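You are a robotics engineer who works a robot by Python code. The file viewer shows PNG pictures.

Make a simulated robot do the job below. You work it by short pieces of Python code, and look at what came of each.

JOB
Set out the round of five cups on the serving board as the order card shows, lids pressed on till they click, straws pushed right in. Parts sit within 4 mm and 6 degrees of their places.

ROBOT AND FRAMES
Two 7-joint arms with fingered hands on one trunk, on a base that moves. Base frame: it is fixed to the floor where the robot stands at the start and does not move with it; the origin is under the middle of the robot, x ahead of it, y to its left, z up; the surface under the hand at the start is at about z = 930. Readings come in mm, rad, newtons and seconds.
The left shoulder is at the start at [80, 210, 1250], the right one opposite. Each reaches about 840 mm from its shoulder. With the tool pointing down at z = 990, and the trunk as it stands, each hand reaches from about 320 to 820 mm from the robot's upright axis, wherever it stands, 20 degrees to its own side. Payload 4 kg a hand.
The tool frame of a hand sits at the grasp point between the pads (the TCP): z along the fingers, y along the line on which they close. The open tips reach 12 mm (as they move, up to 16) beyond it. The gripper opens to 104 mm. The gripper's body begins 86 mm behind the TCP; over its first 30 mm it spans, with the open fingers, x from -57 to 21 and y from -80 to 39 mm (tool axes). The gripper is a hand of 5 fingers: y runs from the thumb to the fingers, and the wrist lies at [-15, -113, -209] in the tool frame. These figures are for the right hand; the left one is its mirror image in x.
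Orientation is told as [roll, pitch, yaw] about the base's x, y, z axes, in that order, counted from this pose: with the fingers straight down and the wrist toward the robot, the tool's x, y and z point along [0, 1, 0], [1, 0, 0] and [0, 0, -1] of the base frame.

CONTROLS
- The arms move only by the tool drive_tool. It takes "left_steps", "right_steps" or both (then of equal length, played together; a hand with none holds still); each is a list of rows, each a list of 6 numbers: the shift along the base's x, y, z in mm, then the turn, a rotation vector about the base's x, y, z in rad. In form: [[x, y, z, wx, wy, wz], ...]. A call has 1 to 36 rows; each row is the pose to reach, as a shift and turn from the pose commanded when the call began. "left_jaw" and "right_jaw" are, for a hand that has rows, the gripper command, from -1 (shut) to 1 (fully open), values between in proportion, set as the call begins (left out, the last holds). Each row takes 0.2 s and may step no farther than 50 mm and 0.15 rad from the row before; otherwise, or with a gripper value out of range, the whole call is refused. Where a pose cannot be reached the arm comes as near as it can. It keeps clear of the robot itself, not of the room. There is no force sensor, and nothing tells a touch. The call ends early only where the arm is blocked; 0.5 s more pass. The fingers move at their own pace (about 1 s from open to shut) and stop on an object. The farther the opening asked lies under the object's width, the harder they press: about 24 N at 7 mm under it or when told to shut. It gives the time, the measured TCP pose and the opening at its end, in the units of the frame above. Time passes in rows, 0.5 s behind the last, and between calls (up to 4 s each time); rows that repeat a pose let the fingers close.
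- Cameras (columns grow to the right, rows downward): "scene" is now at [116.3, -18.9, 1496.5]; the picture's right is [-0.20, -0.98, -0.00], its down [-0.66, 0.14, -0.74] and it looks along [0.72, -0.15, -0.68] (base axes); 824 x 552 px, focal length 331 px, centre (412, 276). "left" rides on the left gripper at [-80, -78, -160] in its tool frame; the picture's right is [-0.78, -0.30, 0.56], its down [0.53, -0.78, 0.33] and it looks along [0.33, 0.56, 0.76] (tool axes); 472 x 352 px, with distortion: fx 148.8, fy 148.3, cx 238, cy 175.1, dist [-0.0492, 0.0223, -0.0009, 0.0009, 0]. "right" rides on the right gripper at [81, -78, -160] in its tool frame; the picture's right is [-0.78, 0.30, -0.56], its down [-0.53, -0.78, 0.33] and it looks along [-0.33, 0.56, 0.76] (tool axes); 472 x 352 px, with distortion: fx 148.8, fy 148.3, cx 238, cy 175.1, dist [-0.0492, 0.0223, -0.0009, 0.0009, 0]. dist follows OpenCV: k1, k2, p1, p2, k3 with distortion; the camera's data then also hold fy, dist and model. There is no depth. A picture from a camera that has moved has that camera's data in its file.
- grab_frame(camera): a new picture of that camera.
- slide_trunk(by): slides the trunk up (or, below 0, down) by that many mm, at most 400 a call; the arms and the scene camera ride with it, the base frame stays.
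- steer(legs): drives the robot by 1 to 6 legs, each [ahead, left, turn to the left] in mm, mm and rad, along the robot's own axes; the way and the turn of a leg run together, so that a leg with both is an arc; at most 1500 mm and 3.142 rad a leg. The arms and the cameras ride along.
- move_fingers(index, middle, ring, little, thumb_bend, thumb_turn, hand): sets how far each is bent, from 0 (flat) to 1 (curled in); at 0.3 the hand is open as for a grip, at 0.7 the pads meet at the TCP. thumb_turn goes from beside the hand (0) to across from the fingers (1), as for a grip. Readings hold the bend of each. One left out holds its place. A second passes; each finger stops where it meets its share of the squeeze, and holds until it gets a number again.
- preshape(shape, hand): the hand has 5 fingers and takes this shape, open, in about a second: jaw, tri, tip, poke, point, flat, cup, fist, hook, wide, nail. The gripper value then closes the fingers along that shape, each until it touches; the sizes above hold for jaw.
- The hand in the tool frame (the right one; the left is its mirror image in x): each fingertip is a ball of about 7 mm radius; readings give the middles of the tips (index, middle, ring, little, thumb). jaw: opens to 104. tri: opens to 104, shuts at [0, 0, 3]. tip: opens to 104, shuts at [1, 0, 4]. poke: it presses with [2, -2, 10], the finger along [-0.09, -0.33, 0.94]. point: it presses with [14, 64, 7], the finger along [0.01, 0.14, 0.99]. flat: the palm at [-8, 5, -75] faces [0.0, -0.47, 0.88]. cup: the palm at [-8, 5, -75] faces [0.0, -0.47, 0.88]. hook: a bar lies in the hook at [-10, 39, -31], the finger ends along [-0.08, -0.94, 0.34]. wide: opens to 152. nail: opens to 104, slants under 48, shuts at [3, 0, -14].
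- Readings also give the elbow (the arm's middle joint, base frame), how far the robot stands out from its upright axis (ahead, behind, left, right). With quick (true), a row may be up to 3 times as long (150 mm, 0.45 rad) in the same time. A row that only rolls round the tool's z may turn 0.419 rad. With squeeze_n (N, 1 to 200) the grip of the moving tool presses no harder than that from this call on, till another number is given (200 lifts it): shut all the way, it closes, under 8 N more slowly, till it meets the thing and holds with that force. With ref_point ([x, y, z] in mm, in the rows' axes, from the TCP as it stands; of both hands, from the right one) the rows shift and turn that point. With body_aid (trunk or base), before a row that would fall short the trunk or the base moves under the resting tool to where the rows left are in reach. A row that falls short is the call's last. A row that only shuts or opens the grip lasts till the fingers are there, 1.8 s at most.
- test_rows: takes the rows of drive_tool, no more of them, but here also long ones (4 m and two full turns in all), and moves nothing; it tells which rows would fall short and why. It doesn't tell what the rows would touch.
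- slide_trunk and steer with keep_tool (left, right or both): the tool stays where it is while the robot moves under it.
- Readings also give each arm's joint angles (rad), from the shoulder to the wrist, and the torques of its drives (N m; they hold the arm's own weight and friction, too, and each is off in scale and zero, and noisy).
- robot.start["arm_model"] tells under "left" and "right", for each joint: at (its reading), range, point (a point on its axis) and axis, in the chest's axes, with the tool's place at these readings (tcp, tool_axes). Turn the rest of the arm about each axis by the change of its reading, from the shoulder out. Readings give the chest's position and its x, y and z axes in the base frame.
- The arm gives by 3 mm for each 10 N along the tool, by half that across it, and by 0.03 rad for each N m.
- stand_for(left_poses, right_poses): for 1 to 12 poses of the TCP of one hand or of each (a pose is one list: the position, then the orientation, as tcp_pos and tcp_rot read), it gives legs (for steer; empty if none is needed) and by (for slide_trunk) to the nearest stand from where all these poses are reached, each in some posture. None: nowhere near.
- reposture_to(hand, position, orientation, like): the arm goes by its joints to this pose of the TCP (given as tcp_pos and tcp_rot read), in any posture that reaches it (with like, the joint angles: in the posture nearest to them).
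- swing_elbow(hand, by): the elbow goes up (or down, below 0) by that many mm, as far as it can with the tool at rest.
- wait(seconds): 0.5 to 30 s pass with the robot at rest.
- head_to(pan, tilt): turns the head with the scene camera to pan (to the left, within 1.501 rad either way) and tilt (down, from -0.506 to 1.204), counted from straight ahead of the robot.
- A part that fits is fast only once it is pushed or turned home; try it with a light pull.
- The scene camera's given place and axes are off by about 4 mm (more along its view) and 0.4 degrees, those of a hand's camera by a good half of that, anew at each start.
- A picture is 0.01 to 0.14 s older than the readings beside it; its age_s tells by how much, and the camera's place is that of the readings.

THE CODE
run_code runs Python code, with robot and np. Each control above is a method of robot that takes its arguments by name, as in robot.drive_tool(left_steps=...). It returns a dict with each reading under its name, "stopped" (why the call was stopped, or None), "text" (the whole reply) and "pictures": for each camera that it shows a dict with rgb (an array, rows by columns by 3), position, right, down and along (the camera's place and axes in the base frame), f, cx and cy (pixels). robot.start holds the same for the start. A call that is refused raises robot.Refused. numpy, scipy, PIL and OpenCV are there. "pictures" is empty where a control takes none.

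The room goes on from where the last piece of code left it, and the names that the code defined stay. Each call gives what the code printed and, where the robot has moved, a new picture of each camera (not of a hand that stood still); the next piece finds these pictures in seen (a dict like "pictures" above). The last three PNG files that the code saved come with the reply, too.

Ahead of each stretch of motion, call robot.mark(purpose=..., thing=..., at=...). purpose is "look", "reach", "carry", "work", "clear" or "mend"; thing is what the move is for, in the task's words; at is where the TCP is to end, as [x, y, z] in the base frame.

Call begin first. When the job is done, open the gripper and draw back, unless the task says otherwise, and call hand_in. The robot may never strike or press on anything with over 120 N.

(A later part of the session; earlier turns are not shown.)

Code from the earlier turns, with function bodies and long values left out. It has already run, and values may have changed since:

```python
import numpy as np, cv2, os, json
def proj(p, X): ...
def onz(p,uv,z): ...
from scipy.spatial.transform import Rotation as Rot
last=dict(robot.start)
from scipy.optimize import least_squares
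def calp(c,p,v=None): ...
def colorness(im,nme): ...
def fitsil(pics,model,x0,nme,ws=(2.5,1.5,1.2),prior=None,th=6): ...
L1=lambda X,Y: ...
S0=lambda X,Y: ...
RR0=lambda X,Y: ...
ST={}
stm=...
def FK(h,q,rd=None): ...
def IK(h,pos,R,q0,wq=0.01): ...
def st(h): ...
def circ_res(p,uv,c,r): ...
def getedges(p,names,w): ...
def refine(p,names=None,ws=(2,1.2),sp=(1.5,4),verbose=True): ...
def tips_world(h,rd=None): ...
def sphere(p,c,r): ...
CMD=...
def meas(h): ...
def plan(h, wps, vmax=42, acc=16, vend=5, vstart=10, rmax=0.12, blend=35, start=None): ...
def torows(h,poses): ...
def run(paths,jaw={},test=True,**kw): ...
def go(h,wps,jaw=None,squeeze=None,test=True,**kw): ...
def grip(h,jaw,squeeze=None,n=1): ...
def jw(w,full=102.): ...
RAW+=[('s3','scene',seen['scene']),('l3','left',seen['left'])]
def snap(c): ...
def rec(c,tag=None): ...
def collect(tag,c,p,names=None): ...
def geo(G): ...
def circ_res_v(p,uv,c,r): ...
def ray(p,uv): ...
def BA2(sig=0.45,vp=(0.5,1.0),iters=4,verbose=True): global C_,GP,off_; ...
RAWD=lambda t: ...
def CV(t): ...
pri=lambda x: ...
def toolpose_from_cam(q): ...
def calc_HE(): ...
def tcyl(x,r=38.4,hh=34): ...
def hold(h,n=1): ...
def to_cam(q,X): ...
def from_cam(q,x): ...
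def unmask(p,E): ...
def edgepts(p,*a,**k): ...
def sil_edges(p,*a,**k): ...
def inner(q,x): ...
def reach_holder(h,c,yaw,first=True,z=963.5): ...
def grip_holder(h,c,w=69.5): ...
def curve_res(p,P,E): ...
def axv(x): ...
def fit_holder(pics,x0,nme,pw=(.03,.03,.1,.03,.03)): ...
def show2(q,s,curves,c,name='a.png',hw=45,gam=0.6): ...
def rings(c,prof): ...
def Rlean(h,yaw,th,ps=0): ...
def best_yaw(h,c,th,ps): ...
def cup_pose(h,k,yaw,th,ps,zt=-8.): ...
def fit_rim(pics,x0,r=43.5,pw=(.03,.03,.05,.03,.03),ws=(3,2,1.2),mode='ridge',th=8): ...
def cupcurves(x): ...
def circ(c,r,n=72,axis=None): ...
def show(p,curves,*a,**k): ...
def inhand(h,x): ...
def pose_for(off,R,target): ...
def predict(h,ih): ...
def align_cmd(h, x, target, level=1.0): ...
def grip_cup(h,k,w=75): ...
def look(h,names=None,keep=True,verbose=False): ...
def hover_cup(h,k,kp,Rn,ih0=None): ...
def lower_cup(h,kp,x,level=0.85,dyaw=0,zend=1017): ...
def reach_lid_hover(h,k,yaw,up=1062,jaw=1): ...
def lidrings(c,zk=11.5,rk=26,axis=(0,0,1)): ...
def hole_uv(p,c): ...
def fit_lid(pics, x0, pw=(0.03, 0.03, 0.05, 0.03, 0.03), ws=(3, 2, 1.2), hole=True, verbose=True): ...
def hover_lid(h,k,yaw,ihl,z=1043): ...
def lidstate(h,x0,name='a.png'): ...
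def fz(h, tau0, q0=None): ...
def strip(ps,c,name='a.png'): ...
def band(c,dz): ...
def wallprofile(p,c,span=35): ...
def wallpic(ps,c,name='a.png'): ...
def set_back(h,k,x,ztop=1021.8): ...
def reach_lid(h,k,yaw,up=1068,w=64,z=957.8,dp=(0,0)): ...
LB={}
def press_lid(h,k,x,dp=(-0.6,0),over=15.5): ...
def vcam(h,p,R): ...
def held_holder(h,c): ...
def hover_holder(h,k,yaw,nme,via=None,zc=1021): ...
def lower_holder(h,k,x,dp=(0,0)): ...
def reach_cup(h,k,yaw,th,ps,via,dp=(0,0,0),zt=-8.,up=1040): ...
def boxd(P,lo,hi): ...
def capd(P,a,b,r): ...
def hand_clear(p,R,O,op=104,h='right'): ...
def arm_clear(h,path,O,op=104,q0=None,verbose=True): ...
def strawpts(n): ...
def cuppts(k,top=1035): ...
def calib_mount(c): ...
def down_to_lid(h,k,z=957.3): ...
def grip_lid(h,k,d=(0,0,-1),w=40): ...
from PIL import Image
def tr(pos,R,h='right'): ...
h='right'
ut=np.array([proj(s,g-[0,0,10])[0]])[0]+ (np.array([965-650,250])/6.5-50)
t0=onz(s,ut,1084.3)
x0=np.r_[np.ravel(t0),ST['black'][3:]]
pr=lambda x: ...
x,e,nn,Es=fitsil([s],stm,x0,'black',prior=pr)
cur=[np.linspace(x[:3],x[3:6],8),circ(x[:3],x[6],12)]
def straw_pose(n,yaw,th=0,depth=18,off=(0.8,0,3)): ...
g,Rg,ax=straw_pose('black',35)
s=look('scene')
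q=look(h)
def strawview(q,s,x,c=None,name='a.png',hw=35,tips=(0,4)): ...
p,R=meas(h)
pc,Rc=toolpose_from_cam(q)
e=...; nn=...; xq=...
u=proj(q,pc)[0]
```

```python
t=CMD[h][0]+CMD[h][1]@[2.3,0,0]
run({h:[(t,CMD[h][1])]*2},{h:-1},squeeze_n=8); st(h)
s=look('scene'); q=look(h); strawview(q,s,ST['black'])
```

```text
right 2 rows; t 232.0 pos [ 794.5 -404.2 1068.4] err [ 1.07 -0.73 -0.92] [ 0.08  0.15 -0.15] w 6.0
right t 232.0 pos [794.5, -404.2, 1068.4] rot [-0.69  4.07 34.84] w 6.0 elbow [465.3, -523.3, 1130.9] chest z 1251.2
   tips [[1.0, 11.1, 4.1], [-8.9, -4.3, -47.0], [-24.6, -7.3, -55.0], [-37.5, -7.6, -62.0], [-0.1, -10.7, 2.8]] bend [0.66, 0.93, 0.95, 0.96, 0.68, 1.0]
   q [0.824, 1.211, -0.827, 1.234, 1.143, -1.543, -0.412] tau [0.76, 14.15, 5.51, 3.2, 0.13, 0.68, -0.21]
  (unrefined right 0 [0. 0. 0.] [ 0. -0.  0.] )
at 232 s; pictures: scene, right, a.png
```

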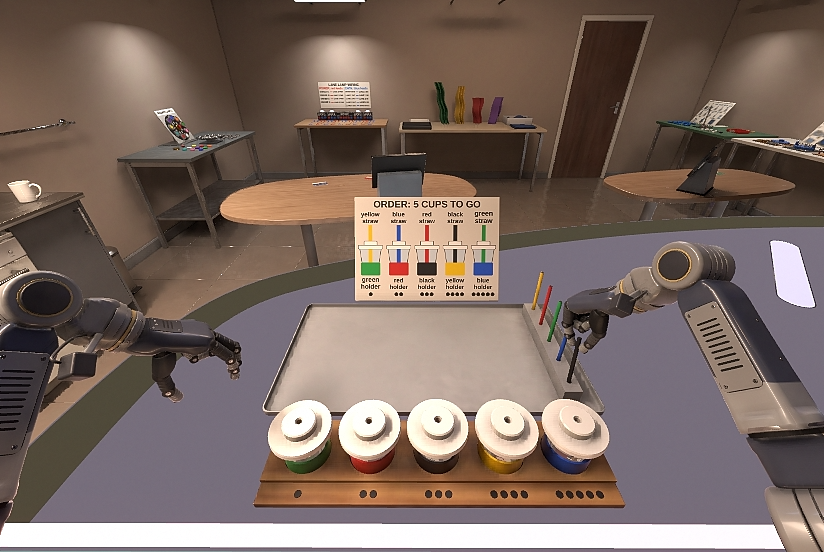

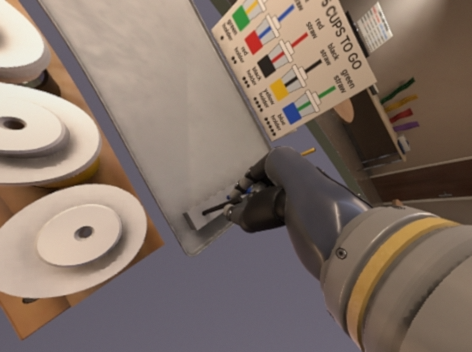

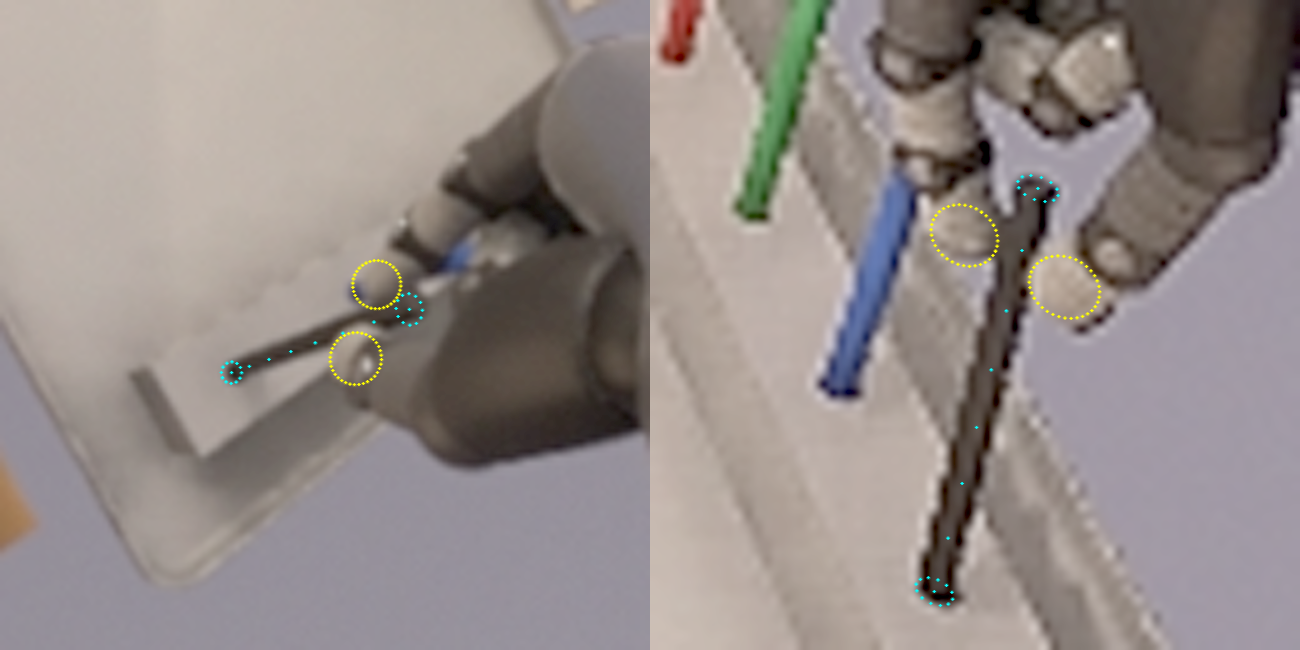

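```python
robot.mark(purpose='carry',thing='black straw',at=[648.5,-249.3,1082.])
p0=meas(h)[0].copy()
go(h,[(CMD[h][0]+ax*60,None)],vmax=20,acc=5,vstart=5,vend=8); st(h)
s=look('scene'); q=look(h)
d=meas(h)[0]-p0; x0=np.r_[ST['black'][:3]+d,ST['black'][:3]+d-ax*147,3.7]
strawview(q,s,x0,x0[:3]-[0,0,75],hw=45)
```

```text
right 5 rows; t 233.5 pos [ 796.9 -400.3 1127.9] err [ 0.55  0.06 -1.27] [ 0.11  0.1  -0.15] w 6.4
right t 233.5 pos [796.9, -400.3, 1127.9] rot [-0.69  4.01 34.84] w 6.4 elbow [482.0, -523.1, 1168.0] chest z 1250.8
   tips [[1.6, 8.3, 3.9], [-9.6, -3.1, -57.2], [-25.3, -6.2, -63.8], [-36.5, -6.7, -70.3], [0.0, -9.2, 3.2]] bend [0.68, 1.0, 1.0, 1.0, 0.68, 1.0]
   q [0.787, 1.349, -0.784, 1.185, 1.203, -1.623, -0.368] tau [0.5, 14.75, 5.48, 2.45, 0.13, 0.73, -0.19]
  (unrefined right 2 [-0.7 -0.1 -0.2] [-0.4  0.7 -0.3] )
at 233 s; pictures: scene, right, a.png
```

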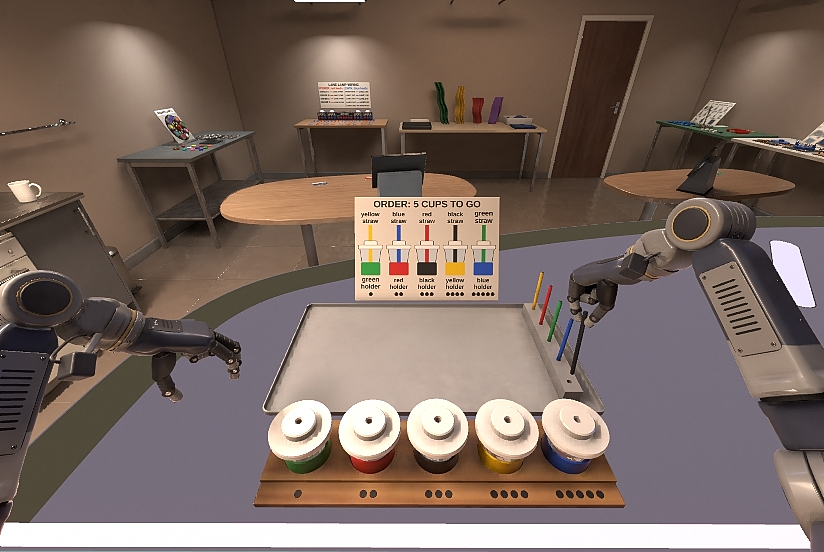

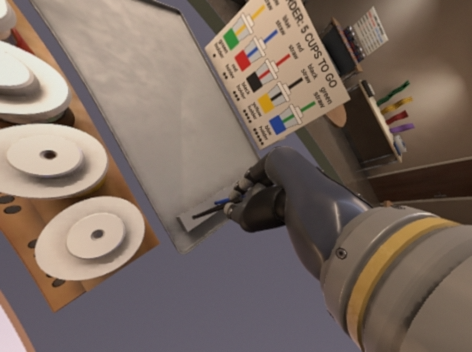

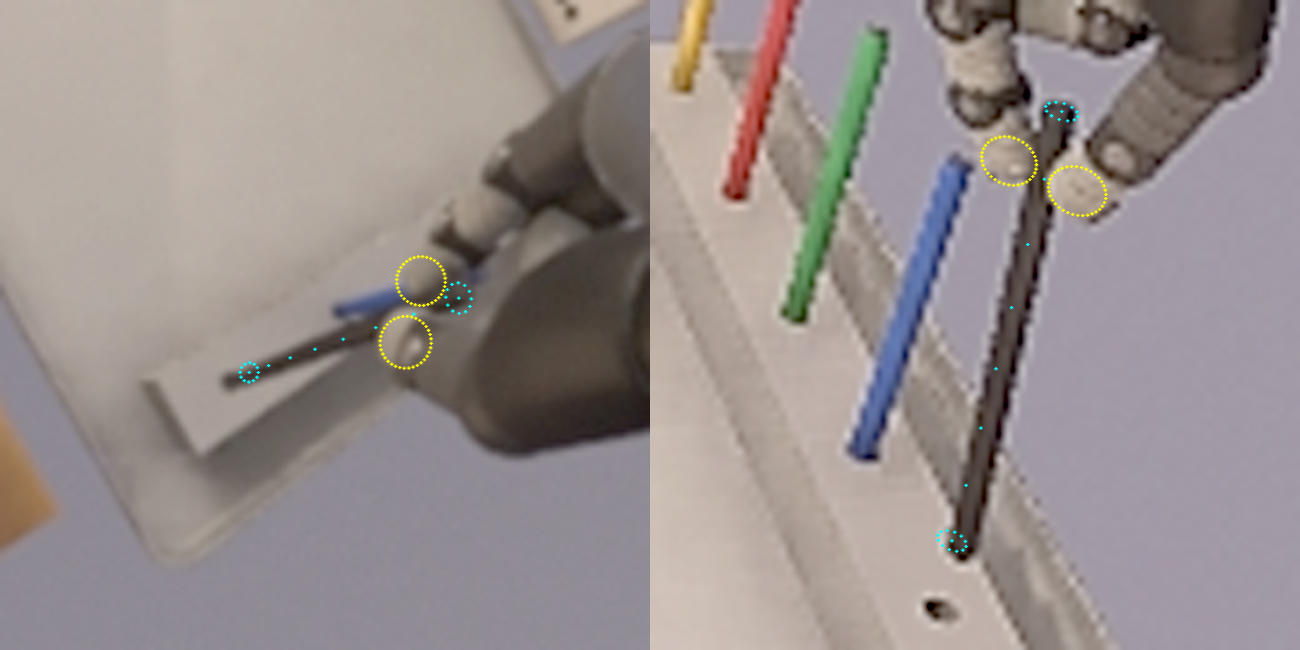

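```python
from scipy.ndimage import map_coordinates
def _cross(c,o,j,lev,sg):
    while 0<=j+sg<len(c) and c[j+sg]>lev: j+=sg
    if not 0<=j+sg<len(c): return None
    return o[j]+(o[j+sg]-o[j])*(c[j]-lev)/(c[j]-c[j+sg]+1e-9)
def straw_line(p,A,B,nme,t0=0.3,t1=0.93,sr=3.0,r=3.7):
    ci=colorness(p['rgb'],nme).astype(float); sm=lambda g: map_coordinates(ci,[g[...,1],g[...,0]],order=1,mode='nearest')
    L=np.linalg.norm(proj(p,A)[0]-proj(p,B)[0]); C=[];T=[];W=[]
    for t in np.linspace(t0,t1,max(6,int(L*(t1-t0)/1.2))):
        P=A+(B-A)*t; u=proj(p,P)[0]; d=proj(p,P+(B-A)*0.01)[0]-u; d/=np.linalg.norm(d); nn=np.array([-d[1],d[0]])
        v=P-p['position']; e=np.cross(v,B-A); e/=np.linalg.norm(e); w=abs((proj(p,P+r*e)[0]-u)@nn)
        o=np.arange(-w-sr-2.2,w+sr+2.2,0.1); c=sum(sm(u+o[:,None]*nn+k*d) for k in(-.5,0,.5))/3
        m=int(w*10); sc=np.convolve(c,np.ones(2*m+1)/(2*m+1),'same'); sc[np.abs(o)>sr]=-1e9; j=sc.argmax(); k=int((w+2)*10)
        if j-k<0 or j+k>=len(o): continue
        pk=sc[j]; bl,br=c[j-k],c[j+k]
        if pk-max(bl,br)<12: continue
        a=_cross(c,o,j,(pk+bl)/2,-1); b=_cross(c,o,j,(pk+br)/2,1)
        if a is None or b is None or not 0.6<(b-a)/(2*w)<1.35+0.8/w: continue
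        C.append(u+nn*(a+b)/2); T.append(t); W.append((b-a)/(2*w)*r)
    return np.array(C),np.array(T),np.array(W)
def straw_end(p,A,B,nme,r=3.7,sr=5):
    # pixel of the centre of the rounded end B
    ci=colorness(p['rgb'],nme).astype(float); sm=lambda g: map_coordinates(ci,[g[...,1],g[...,0]],order=1,mode='nearest')
    u=proj(p,B)[0]; d=u-proj(p,B+(A-B)*0.02)[0]; d/=np.linalg.norm(d); nn=np.array([-d[1],d[0]])
    v=B-p['position']; v/=np.linalg.norm(v); e=(B-A)-((B-A)@v)*v; e/=np.linalg.norm(e); w=np.linalg.norm(proj(p,B+r*e)[0]-u)
    o=np.arange(-sr-4,w+sr+2,0.1); c=sum(sm(u+o[:,None]*d+k*nn) for k in(-.4,0,.4))/3
    g=np.zeros_like(c); g[10:-10]=c[:-20]-c[20:]; g[np.abs(o-w)>sr]=-1e9; j=g.argmax(); pk=c[max(0,j-45):j-20].mean(); bg=c[min(len(c)-1,j+20)]
    b=_cross(c,o,j-20,(pk+bg)/2,1)
    return None if b is None else u+d*(b-w)
def line_res(p,A,B,C):
    nrm=np.cross(A-p['position'],B-p['position']); nrm/=np.linalg.norm(nrm); D_=ray(p,C); D_=D_/np.linalg.norm(D_,axis=1,keepdims=True)
    return (D_@nrm)*np.linalg.norm((A+B)/2-p['position'])
A=x0[:3].copy(); B=x0[3:6].copy()
for nm,p in (('s',s),('q',q)):
    C,T,W=straw_line(p,A,B,'black'); print(nm,len(C),np.round(T,2),np.round(W,1),np.round(line_res(p,A,B,C),1))
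```

```text
s 32 [0.3 0.3 0.3 0.4 0.4 0.4 0.4 0.4 0.5 0.5 0.5 0.5 0.5 0.6 0.6 0.6 0.6 0.7 0.7 0.7 0.7 0.7 0.8 0.8 0.8 0.8 0.8 0.8 0.9 0.9 0.9 0.9] [4.  3.6 3.7 4.  4.  3.7 4.  4.  3.7 3.6 4.  3.9 3.7 3.8 4.  3.8 3.6 3.8 4.  3.8 3.7 3.9 4.1 3.7 3.5 3.7 3.9 3.6 3.6 4.4 4.8 3.9] [-0.6 -0.6 -0.8 -0.7 -1.  -0.9 -0.8 -1.1 -1.  -1.3 -1.2 -1.3 -1.3 -1.3 -1.4 -1.5 -1.6 -1.8 -1.8 -1.6 -1.8 -1.9 -2.  -1.9 -2.2 -2.3 -2.1 -2.1 -2.4 -2.  -1.7
 -2.3]
q 23 [0.3 0.3 0.4 0.4 0.4 0.4 0.5 0.5 0.5 0.6 0.6 0.6 0.6 0.7 0.7 0.7 0.8 0.8 0.8 0.8 0.9 0.9 0.9] [3.9 3.6 3.6 3.7 3.4 3.3 3.4 3.4 3.5 3.6 3.7 3.8 3.8 3.8 3.8 3.8 3.7 3.8 3.9 3.8 3.8 3.8 3.8] [ 0.4 -0.6 -0.3 -0.3 -0.2  0.3  0.4  0.3  0.3  0.1 -0.1 -0.2 -0.4 -0.4 -0.6 -0.6 -0.7 -0.8 -0.8 -0.9 -0.9 -0.9 -0.9]
at 233 s; pictures: none, as the robot has not moved
```

```python
def fit_straw(pics,A,B,nme,Ltip=None,pinch=None,ends=None,verbose=True,wts=None,sp=0.7):
    # A: pinch point on the axis, B: centre of the rounded tip
    A=np.array(A,float); B=np.array(B,float); A0=A.copy(); B0=B.copy(); ends=ends or [True]*len(pics); wts=wts or [1]*len(pics)
    for it,sr in enumerate((5,2,1.5)):
        obs=[]
        for p,e in zip(pics,ends):
            C,T,W=straw_line(p,A,B,nme,0.2,0.92,sr); u=straw_end(p,A,B,nme,sr=4 if it==1 else 2.5) if e and it>0 else None
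            obs.append((C,u))
        def f(x):
            a,b=x[:3],x[3:]; r=[(a-A0)/sp,(b-B0)/15]
            if Ltip is not None: r.append([(np.linalg.norm(a-b)-Ltip[0])/Ltip[1]])
            for p,(C,u),w in zip(pics,obs,wts):
                if len(C)>3: r.append(line_res(p,a,b,C)/0.35*np.sqrt(3/len(C))*w)
                if u is not None:
                    d=proj(p,b)[0]-proj(p,a)[0]; d/=np.linalg.norm(d); r.append([(proj(p,b)[0]-u)@d/0.35*w])
            return np.concatenate(r)
        so=least_squares(f,np.r_[A,B],loss='soft_l1',f_scale=1.5); A,B=so.x[:3],so.x[3:]
    cov=np.linalg.inv(so.jac.T@so.jac)
    if verbose:
        print('pinch',A,'d',A-A0,'tip',B,'sd',np.sqrt(np.diag(cov))[3:],'L %.1f'%np.linalg.norm(A-B),'tilt',np.degrees((A-B)[:2]/(A-B)[2]))
        for p,(C,u) in zip(pics,obs): print('   ',p.get('cam'),len(C),'line',np.round(line_res(p,A,B,C)[[0,len(C)//2,-1]],2) if len(C) else None,'end',None if u is None else np.round(u-proj(p,B)[0],2))
    return A,B
PIN=np.array([0.6,0,3.5])
pc,Rc=toolpose_from_cam(q)
A,B=fit_straw([s,q],pc+Rc@PIN,pc+Rc@(PIN+[0,0,124]),'black',Ltip=(124,6),ends=[True,False])
print('tool',Rc.T@(A-pc),Rc.T@(B-pc))
ua=straw_end(s,B,A+(A-B)/np.linalg.norm(A-B)*17,'black'); print(ua, [proj(s,A+(A-B)/np.linalg.norm(A-B)*k)[0] for k in (14,17,20)])
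def sview(pics,A,B,extra=[],c=None,hw=(14,14,14),name='a.png',gam=0.7,n=520):
    ims=[]
    for p,w in zip(pics,hw):
        u=proj(p,B if c is None else c)[0]
        im=show(p,[np.linspace(A,B,14),sphere(p,B,3.7)[::4]]+extra,(u[0]-w,u[1]-w,u[0]+w,u[1]+w),n/(2*w),None,dot=True,gam=gam); ims.append(im)
    m=min(i.shape[0] for i in ims); Image.fromarray(np.hstack([i[:m] for i in ims])).save(name)
sview([s,q],A,B)
```

```text
pinch [ 796.2 -400.5 1124.3] d [-0.4 -0.9  0.1] tip [ 784.4 -407.7 1000.6] sd [1.4 0.7 1.7] L 124.5 tilt [5.5 3.3]
    scene 31 line [-0.3 -0.1  0.1] end [-0.  0.]
    right 22 line [-0.8  0.1 -0.2] end None
tool [ 0.1 -0.8  3.5] [  2.4  -5.9 127.9]
[584.8 312.5] [array([584.4, 314.3]), array([584.7, 312.9]), array([585. , 311.5])]
at 233 s; pictures: a.png
```

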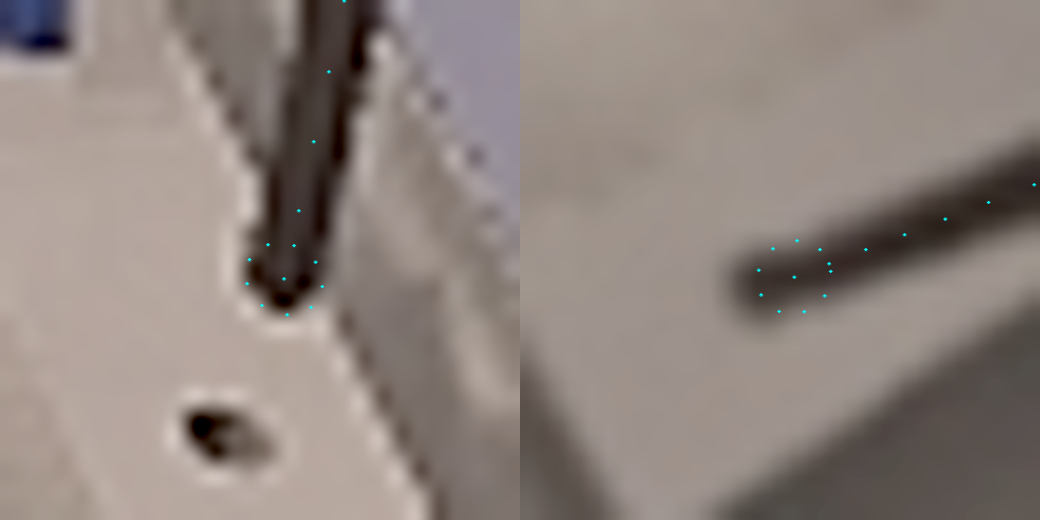

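```python
l=look('left')
for k in range(1,6):
    c=np.array([*LB[k][:2],1022.8])
    x=fit_lid([s],[*c,0,0],pw=(.05,.05,10,5,5))
    u=hole_uv(s,c+[0,0,12.65]); print(k,'hole spot',onz(s,u[:2] if np.ndim(u)==1 else u,1035.4))
```

```text
lid [ 630.7   86.7 1022.8   -0.    -0. ] 0.08 [82] []
1 hole spot [[ 630.2   87.3 1035.4]]
lid [ 637.   -26.3 1022.8   -0.    -0. ] 0.11 [79] []
2 hole spot [[ 636.7  -25.6 1035.4]]
lid [ 644.4 -136.8 1022.8    0.     0. ] 0.11 [80] []
3 hole spot [[ 644.5 -135.5 1035.4]]
lid [ 649.  -249.6 1022.8    0.    -0. ] 0.07 [80] []
4 hole spot [[ 649.4 -248.3 1035.4]]
lid [ 655.4 -362.  1022.8    0.     0. ] 0.09 [67] []
5 hole spot [[ 656.1 -360.3 1035.4]]
at 233 s; pictures: none, as the robot has not moved
```

```python
HOLE={1:np.array([630.7,86.7,1035.]),2:np.array([637,-26.3,1035.]),3:np.array([644.4,-136.8,1035.]),4:np.array([649,-249.6,1035.]),5:np.array([655.4,-362,1035.])}
def upright(R,At,Bt):
    d=R@(Bt-At); d/=np.linalg.norm(d); v=np.cross(d,[0,0,-1.]); return Rot.from_rotvec(v/max(np.linalg.norm(v),1e-9)*np.arcsin(np.linalg.norm(v))).as_matrix()@R
At,Bt=Rc.T@(A-pc),Rc.T@(B-pc)
k=4; Rn=upright(Rlean(h,70,0),At,Bt); t=HOLE[k]+[0,0,12]-Rn@Bt; p=CMD[h][0]
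path=plan(h,[([p[0]-25,p[1]+20,1188],None),(t+[8,-8,14],Rn),(t,None,8)],vmax=32,acc=10,vstart=8,vend=3,blend=35)
tipz=np.array([pp+R@Bt for pp,R in path]); print(tipz.round())
print(robot.test_rows(right_steps=torows(h,path+[(t-[0,0,45],Rn),(t-[0,0,90],Rn)]))['text'][:300])
arm_clear(h,path+[(t-[0,0,45],Rn),(t-[0,0,90],Rn)],np.vstack([strawpts(m) for m in ST if m!='black']),10)
```

```text
[[ 779. -405. 1013.]
 [ 771. -398. 1032.]
 [ 758. -386. 1052.]
 [ 743. -367. 1061.]
 [ 724. -344. 1061.]
 [ 706. -320. 1061.]
 [ 687. -296. 1061.]
 [ 671. -275. 1061.]
 [ 660. -262. 1061.]
 [ 655. -256. 1057.]
 [ 652. -252. 1052.]
 [ 649. -250. 1047.]]
every row is in reach
right fingertips at the last pose, as now bent (base frame): [[652.0, -240.0, 1080.0], [656.0, -257.0, 1141.0], [670.0, -266.0, 1148.0], [680.0, -270.0, 1154.0], [647.0, -258.0, 1081.0]]
hand clearance (np.float64(50.6), 'fingers', 0, [792.0, -397.0, 1140.0]) forearm (np.float64(252.9), 0, [485.0, -524.0, 1176.0]) end q [0.81, 1.01, -0.83, 1.79, 1.38, -1.71, -0.48]
at 233 s; pictures: scene
```

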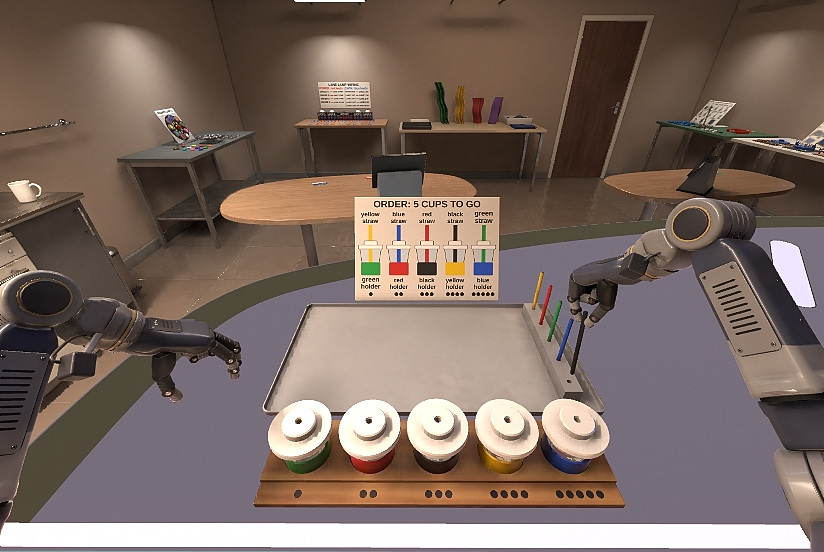

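```python
run({h:path}); st(h)
s=look('scene'); q=look(h); l=look('left')
pc,Rc=toolpose_from_cam(q); print('cam tcp',pc,len(q['E']))
A,B=fit_straw([s,q],pc+Rc@At,pc+Rc@Bt,'black',Ltip=(124.5,2.5),ends=[True,False])
print('tool',Rc.T@(A-pc),Rc.T@(B-pc))
ex=[(circ(HOLE[k],5,16),(255,255,0)),(circ(HOLE[k]-[0,0,0.7],26,60),(255,255,0))]
sview([s,q,l],A,B,ex,hw=(24,18,14))
```

```text
right 12 rows; t 236.2 pos [ 649.  -249.6 1173.6] err [-0.25 -0.61 -1.43] [0.1  0.38 0.12] w 6.0
right t 236.2 pos [649.0, -249.6, 1173.6] rot [-0.69 -2.29 70.13] w 6.0 elbow [477.0, -523.7, 1161.3] chest z 1251.6
   tips [[1.6, 8.3, 3.9], [-8.7, -2.3, -59.1], [-24.5, -4.7, -64.1], [-37.1, -6.0, -70.0], [0.4, -8.6, 2.7]] bend [0.68, 1.0, 1.0, 1.0, 0.68, 1.0]
   q [0.798, 1.321, -0.784, 1.702, 1.63, -1.723, -0.339] tau [0.88, 10.66, 5.59, 0.8, 0.1, 0.91, -0.25]
cam tcp [ 648.9 -249.7 1174.1] 15
pinch [ 648.8 -249.8 1170.3] d [ 0.2  0.6 -0.3] tip [ 651.2 -247.7 1034.4] sd [0.7 0.4 1.4] L 135.9 tilt [-1.  -0.9]
    scene 36 line [0.1 0.1 0.1] end [-0.   0.2]
    right 22 line [ 0.2 -0.1 -0.3] end None
tool [ 0.1 -0.2  3.8] [  0.3  -2.6 139.7]
at 236 s; pictures: scene, right, a.png
```

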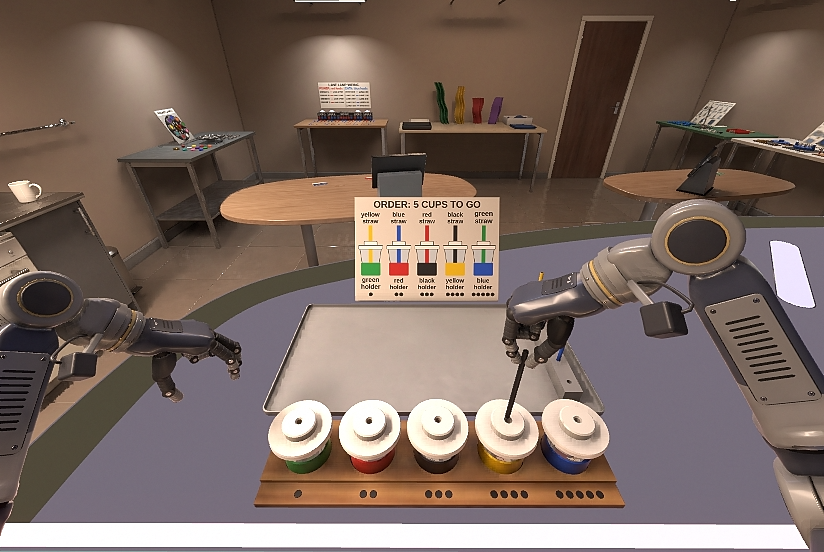

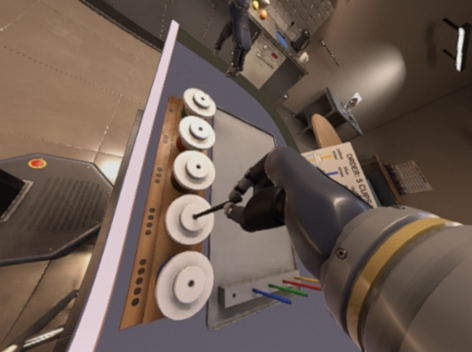

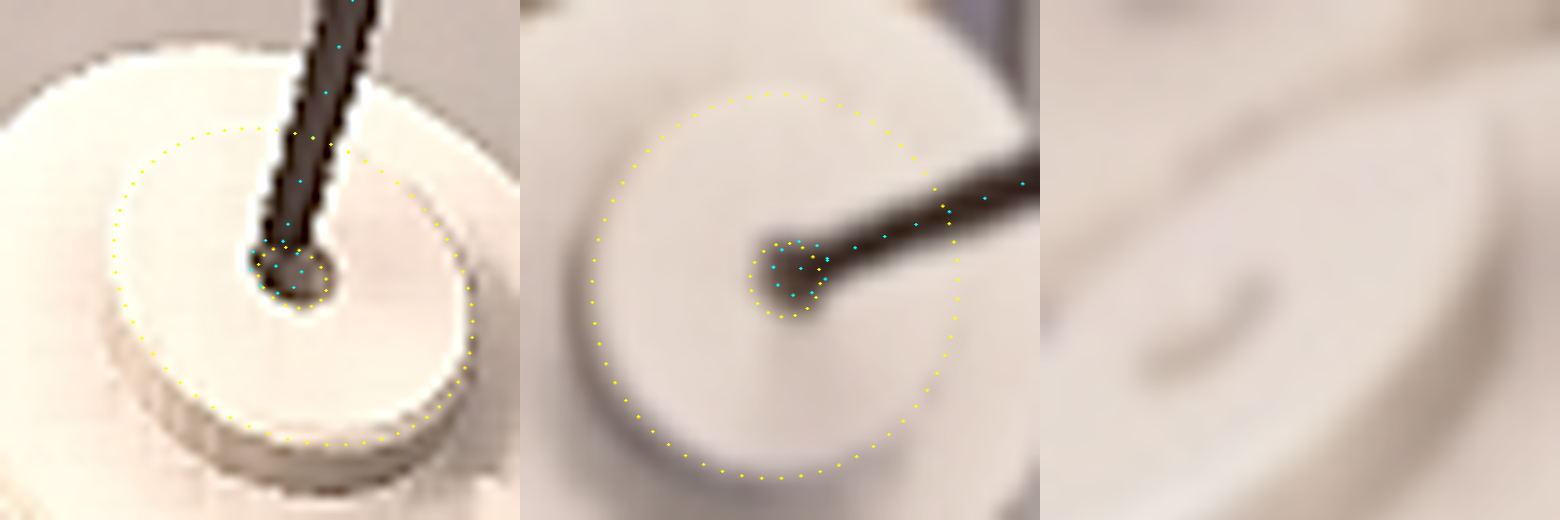

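```python
A,B=fit_straw([s,q],pc+Rc@PIN,A+(B-A)*128/136,'black',Ltip=(128,0.3),ends=[False,False],sp=1.0)
print('tool',Rc.T@(A-pc),Rc.T@(B-pc))
for p in (s,q):
    x=fit_lid([p],[*HOLE[k][:2],1022.8,0,0],pw=(.05,.05,10,5,5),hole=False)
sview([s,q],A,B,ex,hw=(14,10),n=650)
```

```text
pinch [ 648.6 -249.5 1170.6] d [ 0.2 -0.1  0. ] tip [ 651.5 -248.  1042.6] sd [0.7 0.4 1. ] L 128.0 tilt [-1.3 -0.7]
    scene 34 line [ 0.1  0.  -0. ] end None
    right 21 line [0.  0.  0.1] end None
tool [ 0.4 -0.1  3.5] [ -0.2  -2.5 131.5]
lid [ 649.  -249.6 1022.8    0.    -0. ] 0.1 [77] []
lid [ 649.2 -249.3 1022.8   -0.    -0. ] 0.19 [60] []
at 236 s; pictures: a.png
```

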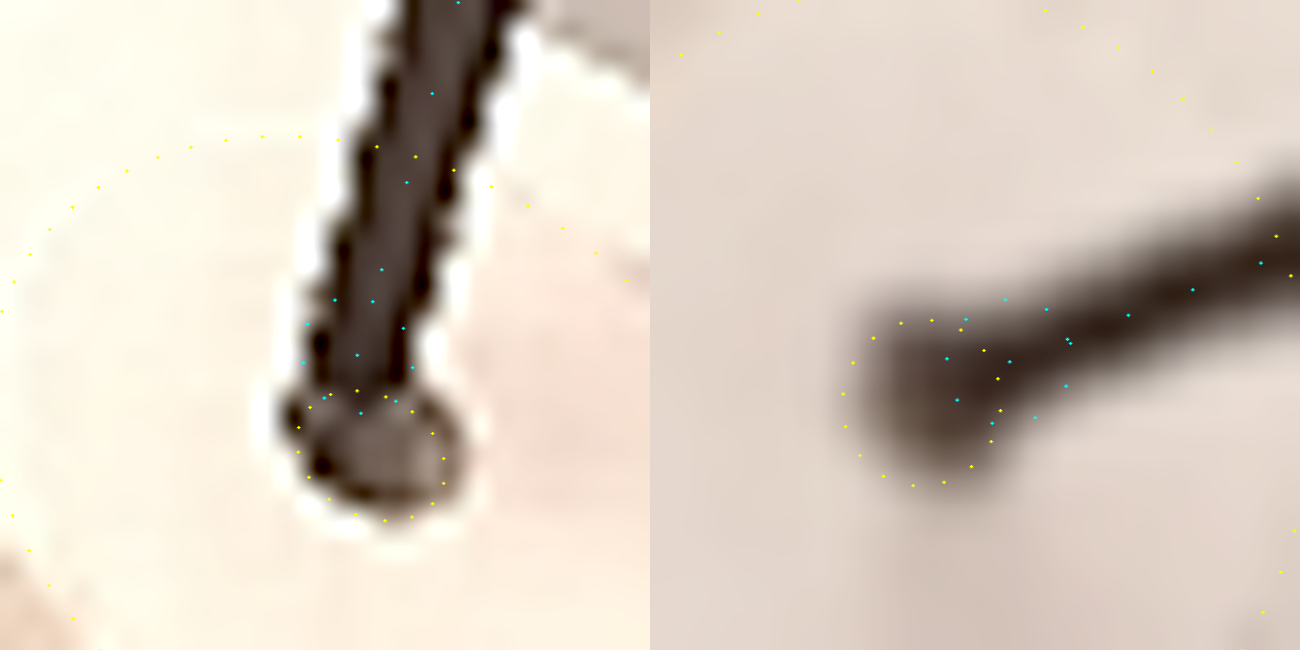

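```python
def aim(h,A,B,target):
    # command pose that stands the held straw upright with its tip on target
    d=(A-B)/np.linalg.norm(A-B); Rr=Rot.from_rotvec(np.cross(d,[0,0,1.])).as_matrix(); p,R=CMD[h]
    return np.array(target,float)+Rr@(p-B),Rr@R
tau0=np.array(last['right_joint torques'])
t1,R1=aim(h,A,B,[649.3,-249.3,1041.5]); At,Bt=Rc.T@(A-pc),Rc.T@(B-pc)
robot.mark(purpose='work',thing='black straw',at=[649.3,-249.3,1084.])
go(h,[(t1,R1),(t1-[0,0,22],None)],vmax=5,vstart=3,vend=5,blend=1); print('F',fz(h,tau0)); st(h)
s=look('scene'); q=look(h); pc,Rc=toolpose_from_cam(q); print('cam tcp',pc,len(q['E']))
A=pc+Rc@At; Bv=pc+Rc@(At+(Bt-At)*0.8)
A,Bv=fit_straw([s,q],A,Bv,'black',Ltip=(102.4,0.3),ends=[False,False],sp=1.0)
sview([s,q],A,Bv,ex,c=(A+Bv)/2,hw=(55,35),n=650)
```

```text
right 5 rows; t 237.6 pos [ 650.1 -249.2 1151.1] err [ 0.09 -0.51 -0.85] [ 0.03 -0.    0.02] w 6.0
F [-0.3  0.1 -0.1]
right t 237.6 pos [650.1, -249.2, 1151.1] rot [-0.11 -1.26 70.02] w 6.0 elbow [475.0, -524.1, 1154.7] chest z 1249.1
   tips [[1.6, 8.3, 3.9], [-8.7, -2.3, -59.1], [-24.5, -4.7, -64.1], [-37.1, -6.0, -70.0], [0.4, -8.6, 2.7]] bend [0.68, 1.0, 1.0, 1.0, 0.68, 1.0]
   q [0.813, 1.286, -0.838, 1.71, 1.609, -1.696, -0.358] tau [0.57, 10.75, 5.64, 1.03, 0.1, 0.85, -0.23]
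cam tcp [ 650.2 -249.7 1151. ] 15
pinch [ 649.6 -249.4 1147.5] d [-0.2  0.1  0. ] tip [ 649.9 -249.4 1045.1] sd [0.7 0.4 1. ] L 102.4 tilt [-0.1  0. ]
    scene 27 line [-0.  -0.1  0. ] end None
    right 18 line [0.9 0.  0.1] end None
at 238 s; pictures: scene, right, a.png
```

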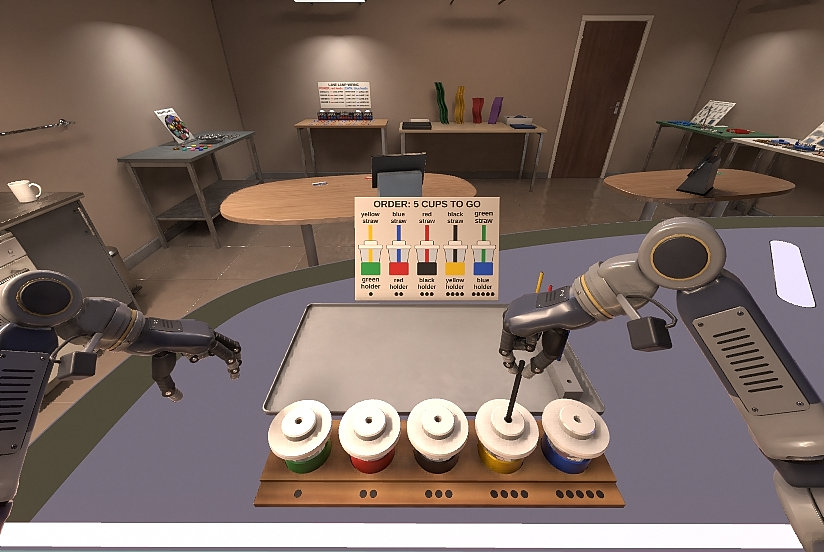

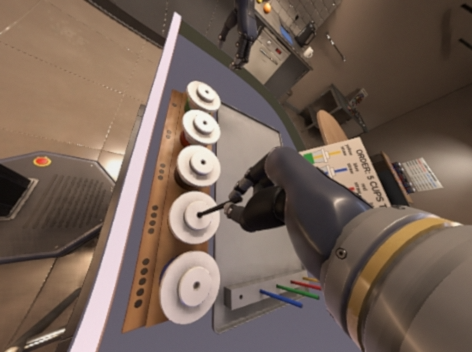

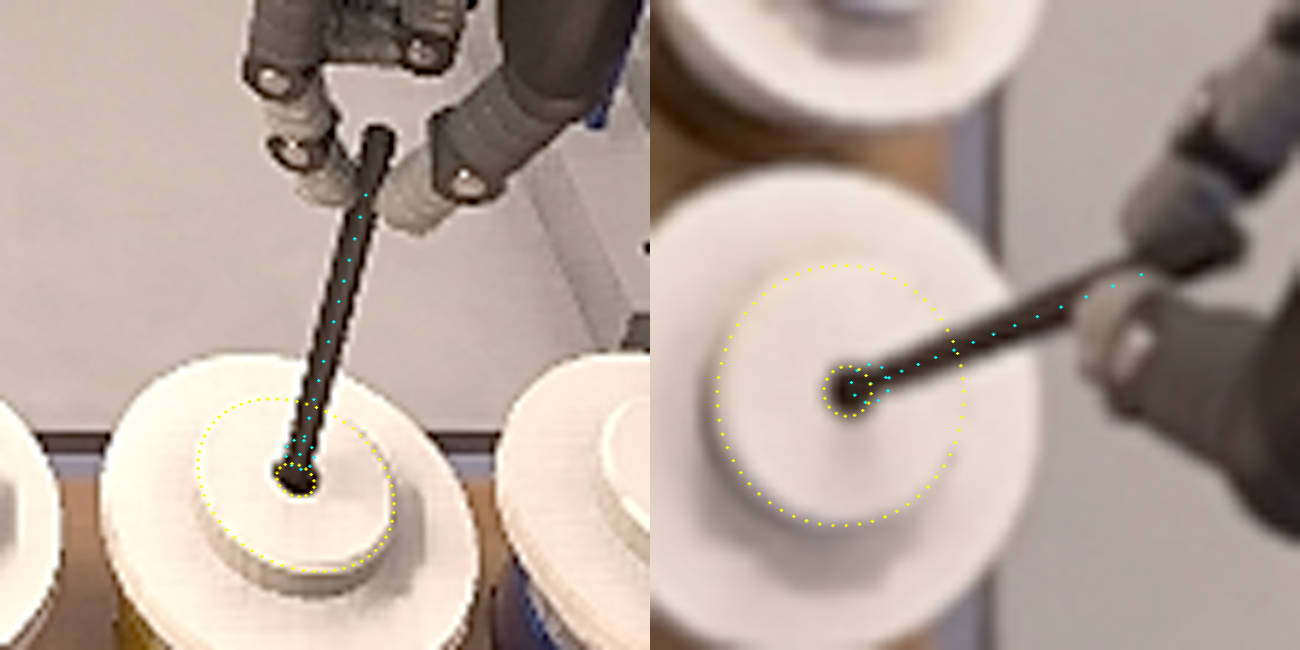

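```python
p=CMD[h][0]; tau0=np.array(last['right_joint torques'])
def straw_top(s,A,nme,up=18):
    u=straw_end(s,A-[0,0,40],A+[0,0,up],nme,sr=5)
    if u is None: return None
    zs=np.arange(-15,35,0.1); U=proj(s,A+zs[:,None]*[0,0,1.]); return A[2]+zs[np.linalg.norm(U-u,axis=1).argmin()]
print('top before',straw_top(s,A,'black')-pc[2])
go(h,[([p[0]-0.8,p[1],1094],None),([p[0]-1.2,p[1],1081],None,4)],vmax=14,acc=5,vstart=6,vend=3,blend=2); print('F',fz(h,tau0)); st(h)
s=look('scene'); q=look(h); pc,Rc=toolpose_from_cam(q); print('cam tcp',pc,len(q['E']))
A=pc+Rc@At; print('top',straw_top(s,A,'black'),straw_top(s,A,'black')-pc[2])
sview([s,q],A,HOLE[k],ex,c=(A+HOLE[k])/2,hw=(45,35),n=650)
```

```text
top before 15.605964490663382
right 9 rows; t 239.8 pos [ 649.4 -248.9 1082.8] err [ 0.59 -0.21  1.8 ] [ 0.28 -0.15  0.14] w 6.3
F [-0.9  0.9 -7.7]
right t 239.8 pos [649.4, -248.9, 1082.8] rot [-0.17 -1.55 70.13] w 6.3 elbow [446.1, -520.0, 1102.8] chest z 1249.3
   tips [[1.6, 8.3, 3.9], [-8.7, -2.3, -59.1], [-24.5, -4.7, -64.1], [-37.1, -6.0, -70.0], [0.4, -8.6, 2.7]] bend [0.69, 1.0, 1.0, 1.0, 0.68, 1.0]
   q [0.869, 1.093, -0.942, 1.773, 1.47, -1.627, -0.456] tau [0.43, 9.08, 2.93, 0.89, -0.14, 0.09, -0.25]
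cam tcp [ 648.9 -249.1 1082.7] 15
top 1099.0834115529276 16.40100133454621
at 240 s; pictures: scene, right, a.png
```

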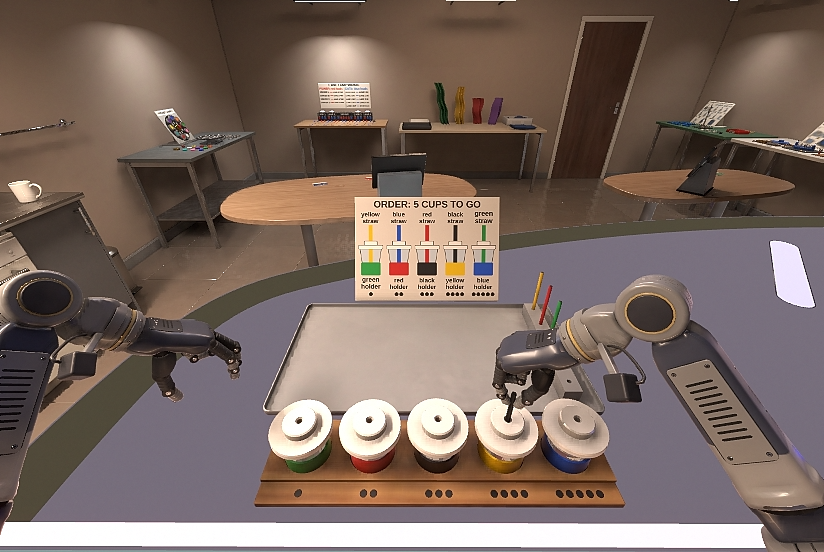

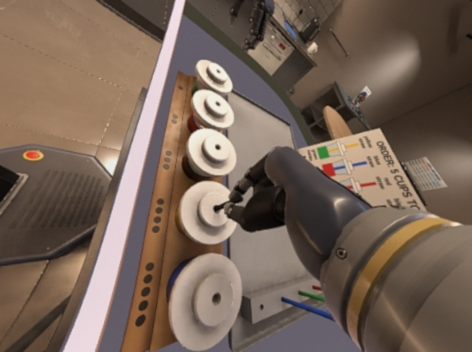

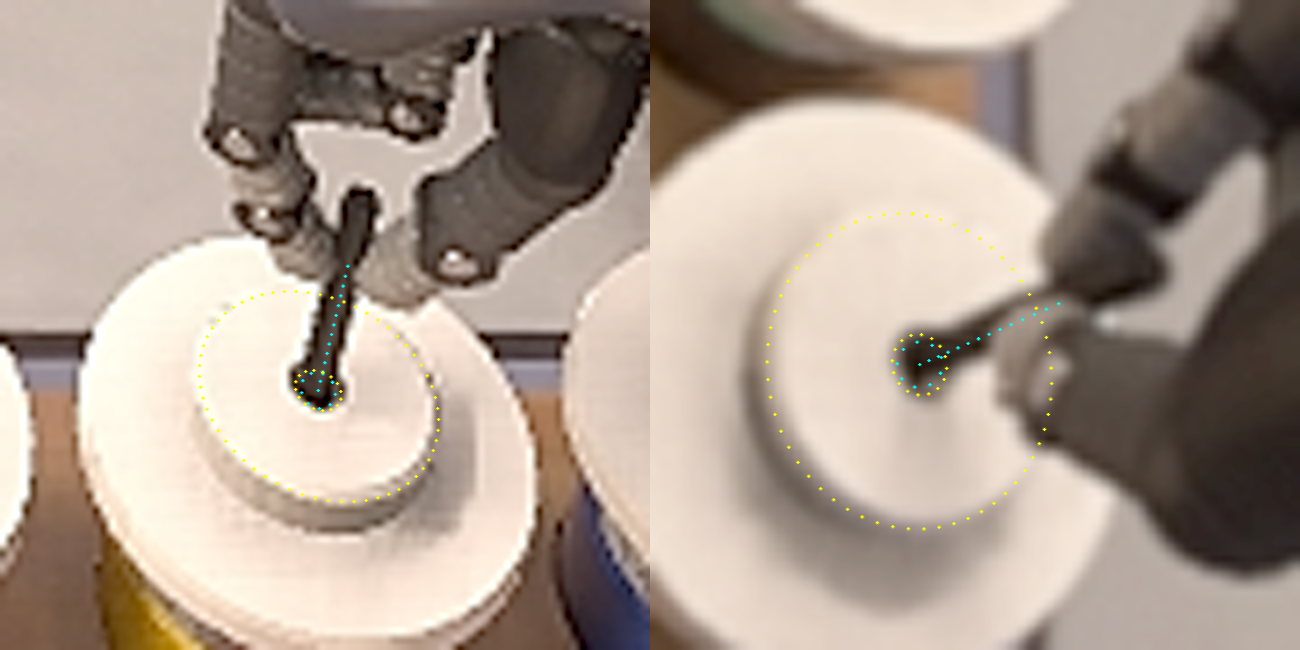

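```python
sc=[(t,p) for t,c,p in RAW if c=='scene'][-9:]; print([t for t,p in sc])
sp_=refine(calp('scene',sc[-7][1]),verbose=False); sp_['cam']='scene'
ST2={}
for n in ('blue','green','red','yellow'):
    x0=ST[n].copy(); x0[2]=1084.3; x0[5]=969.5
    x,e,nn,Es=fitsil([sp_],stm,x0,n,prior=lambda x:np.r_[(x[5]-969.5)*3,(x[6]-3.7)*2,(x[2]-1084.3)*3,(x[[0,1,3,4]]-x0[[0,1,3,4]])*0.05]); print(n,x,e,nn,'old',ST[n]); ST2[n]=x
show(sp_,[np.linspace(x[:3],x[3:6],8) for x in ST2.values()]+[circ(x[:3],3.7,10) for x in ST2.values()],(515,255,615,385),8,'a.png',dot=True,gam=0.7)
```

```text
['s187', 's188', 's190', 's192', 's194', 's196', 's199', 's202', 's204']
Traceback (most recent call last):
  File "code121", line 2, in <module>
    sp_=refine(calp('scene',sc[-7][1]),verbose=False); sp_['cam']='scene'
  File "code17", line 31, in refine
    q=adj(p,d*sc); E=getedges(q,names,w)
            ~^~~
ValueError: operands could not be broadcast together with shapes (6,) (9,2)
at 240 s; pictures: none, as the robot has not moved
```

```python
scl=sc
sc=np.array([1,1,1,1e-3,1e-3,1e-3])
sp_=refine(calp('scene',scl[-8][1]),verbose=False); sp_['cam']='scene'
ST2={}
for n in ('blue','green','red','yellow'):
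    x0=ST[n].copy(); x0[2]=1084.3; x0[5]=969.5
    x,e,nn,Es=fitsil([sp_],stm,x0,n,prior=lambda x:np.r_[(x[5]-969.5)*3,(x[6]-3.7)*2,(x[2]-1084.3)*3,(x[[0,1,3,4]]-x0[[0,1,3,4]])*0.05]); print(n,x,e,nn,'old',ST[n]); ST2[n]=x
show(sp_,[np.linspace(x[:3],x[3:6],8) for x in ST2.values()]+[circ(x[:3],3.7,10) for x in ST2.values()],(515,255,615,385),8,'a.png',dot=True,gam=0.7);
```

```text
blue [ 847.1 -404.9 1084.3  850.2 -408.3  969.5    3.5] 0.08 35 old [ 846.6 -405.7 1083.6  850.6 -408.1  969.     3.5]
green [ 905.2 -402.3 1084.3  909.8 -404.9  969.5    3.5] 0.09 66 old [ 907.9 -403.7 1082.4  910.4 -405.   969.4    3.6]
red [ 964.8 -399.5 1084.3  969.7 -401.8  969.5    3.6] 0.1 63 old [ 966.4 -400.3 1083.3  969.7 -401.6  971.     3.7]
yellow [1024.6 -396.7 1084.3 1031.2 -399.6  969.5    3.8] 0.07 61 old [1027.2 -397.9 1083.4 1028.  -398.1  972.3    3.8]
at 240 s; pictures: a.png
```

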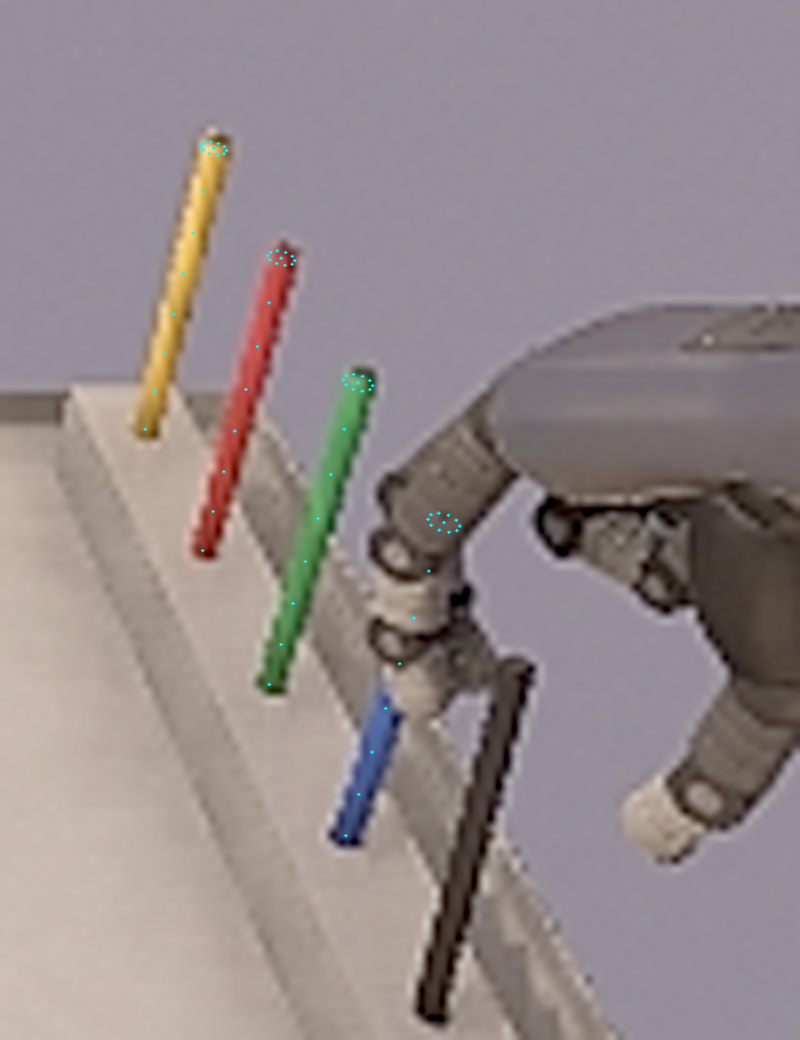

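```python
rl=[(t,p) for t,c,p in RAW if c=='right'][-3:]; print([t for t,p in rl])
qs=[]
for t_,p_ in rl[:2]:
    qq=refine(calp('right',p_),None,sp=(0.8,1.5),verbose=False,ws=(2.5,1.5,1.2)); qq['cam']='right'; qs.append(qq)
sp_=refine(calp('scene',scl[-7][1]),verbose=False); sp_['cam']='scene'
for n in ('blue','green','red','yellow'):
    x0=ST[n].copy()
    x,e,nn,Es=fitsil([sp_]+qs,stm,x0,n,prior=lambda x:np.r_[(x[5]-969.5)*3,(x[6]-3.7)*2,(x[2]-1083.5)*1,(x[[0,1,3,4]]-x0[[0,1,3,4]])*0.05]); print(n,x,e,[len(E) for E in Es],'old',ST[n]); ST2[n]=x
show(qs[0],[np.linspace(x[:3],x[3:6],8) for x in ST2.values()]+[circ(x[:3],3.7,10) for x in ST2.values()],(215,255,345,325),8,'a.png',dot=True,gam=0.7);
```

```text
['r200', 'r203', 'r205']
blue [ 850.3 -407.5 1080.3  851.2 -408.7  969.5    3.6] 0.09 [61, 56, 62] old [ 846.6 -405.7 1083.6  850.6 -408.1  969.     3.5]
green [ 909.4 -404.3 1081.5  910.3 -405.4  969.5    3.7] 0.09 [59, 56, 61] old [ 907.9 -403.7 1082.4  910.4 -405.   969.4    3.6]
red [ 969.4 -401.7 1080.7  971.2 -402.4  969.5    3.8] 0.08 [56, 52, 40] old [ 966.4 -400.3 1083.3  969.7 -401.6  971.     3.7]
yellow [1026.1 -397.5 1083.4 1030.8 -399.6  969.5    3.9] 0.1 [54, 29, 18] old [1027.2 -397.9 1083.4 1028.  -398.1  972.3    3.8]
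at 240 s; pictures: a.png
```

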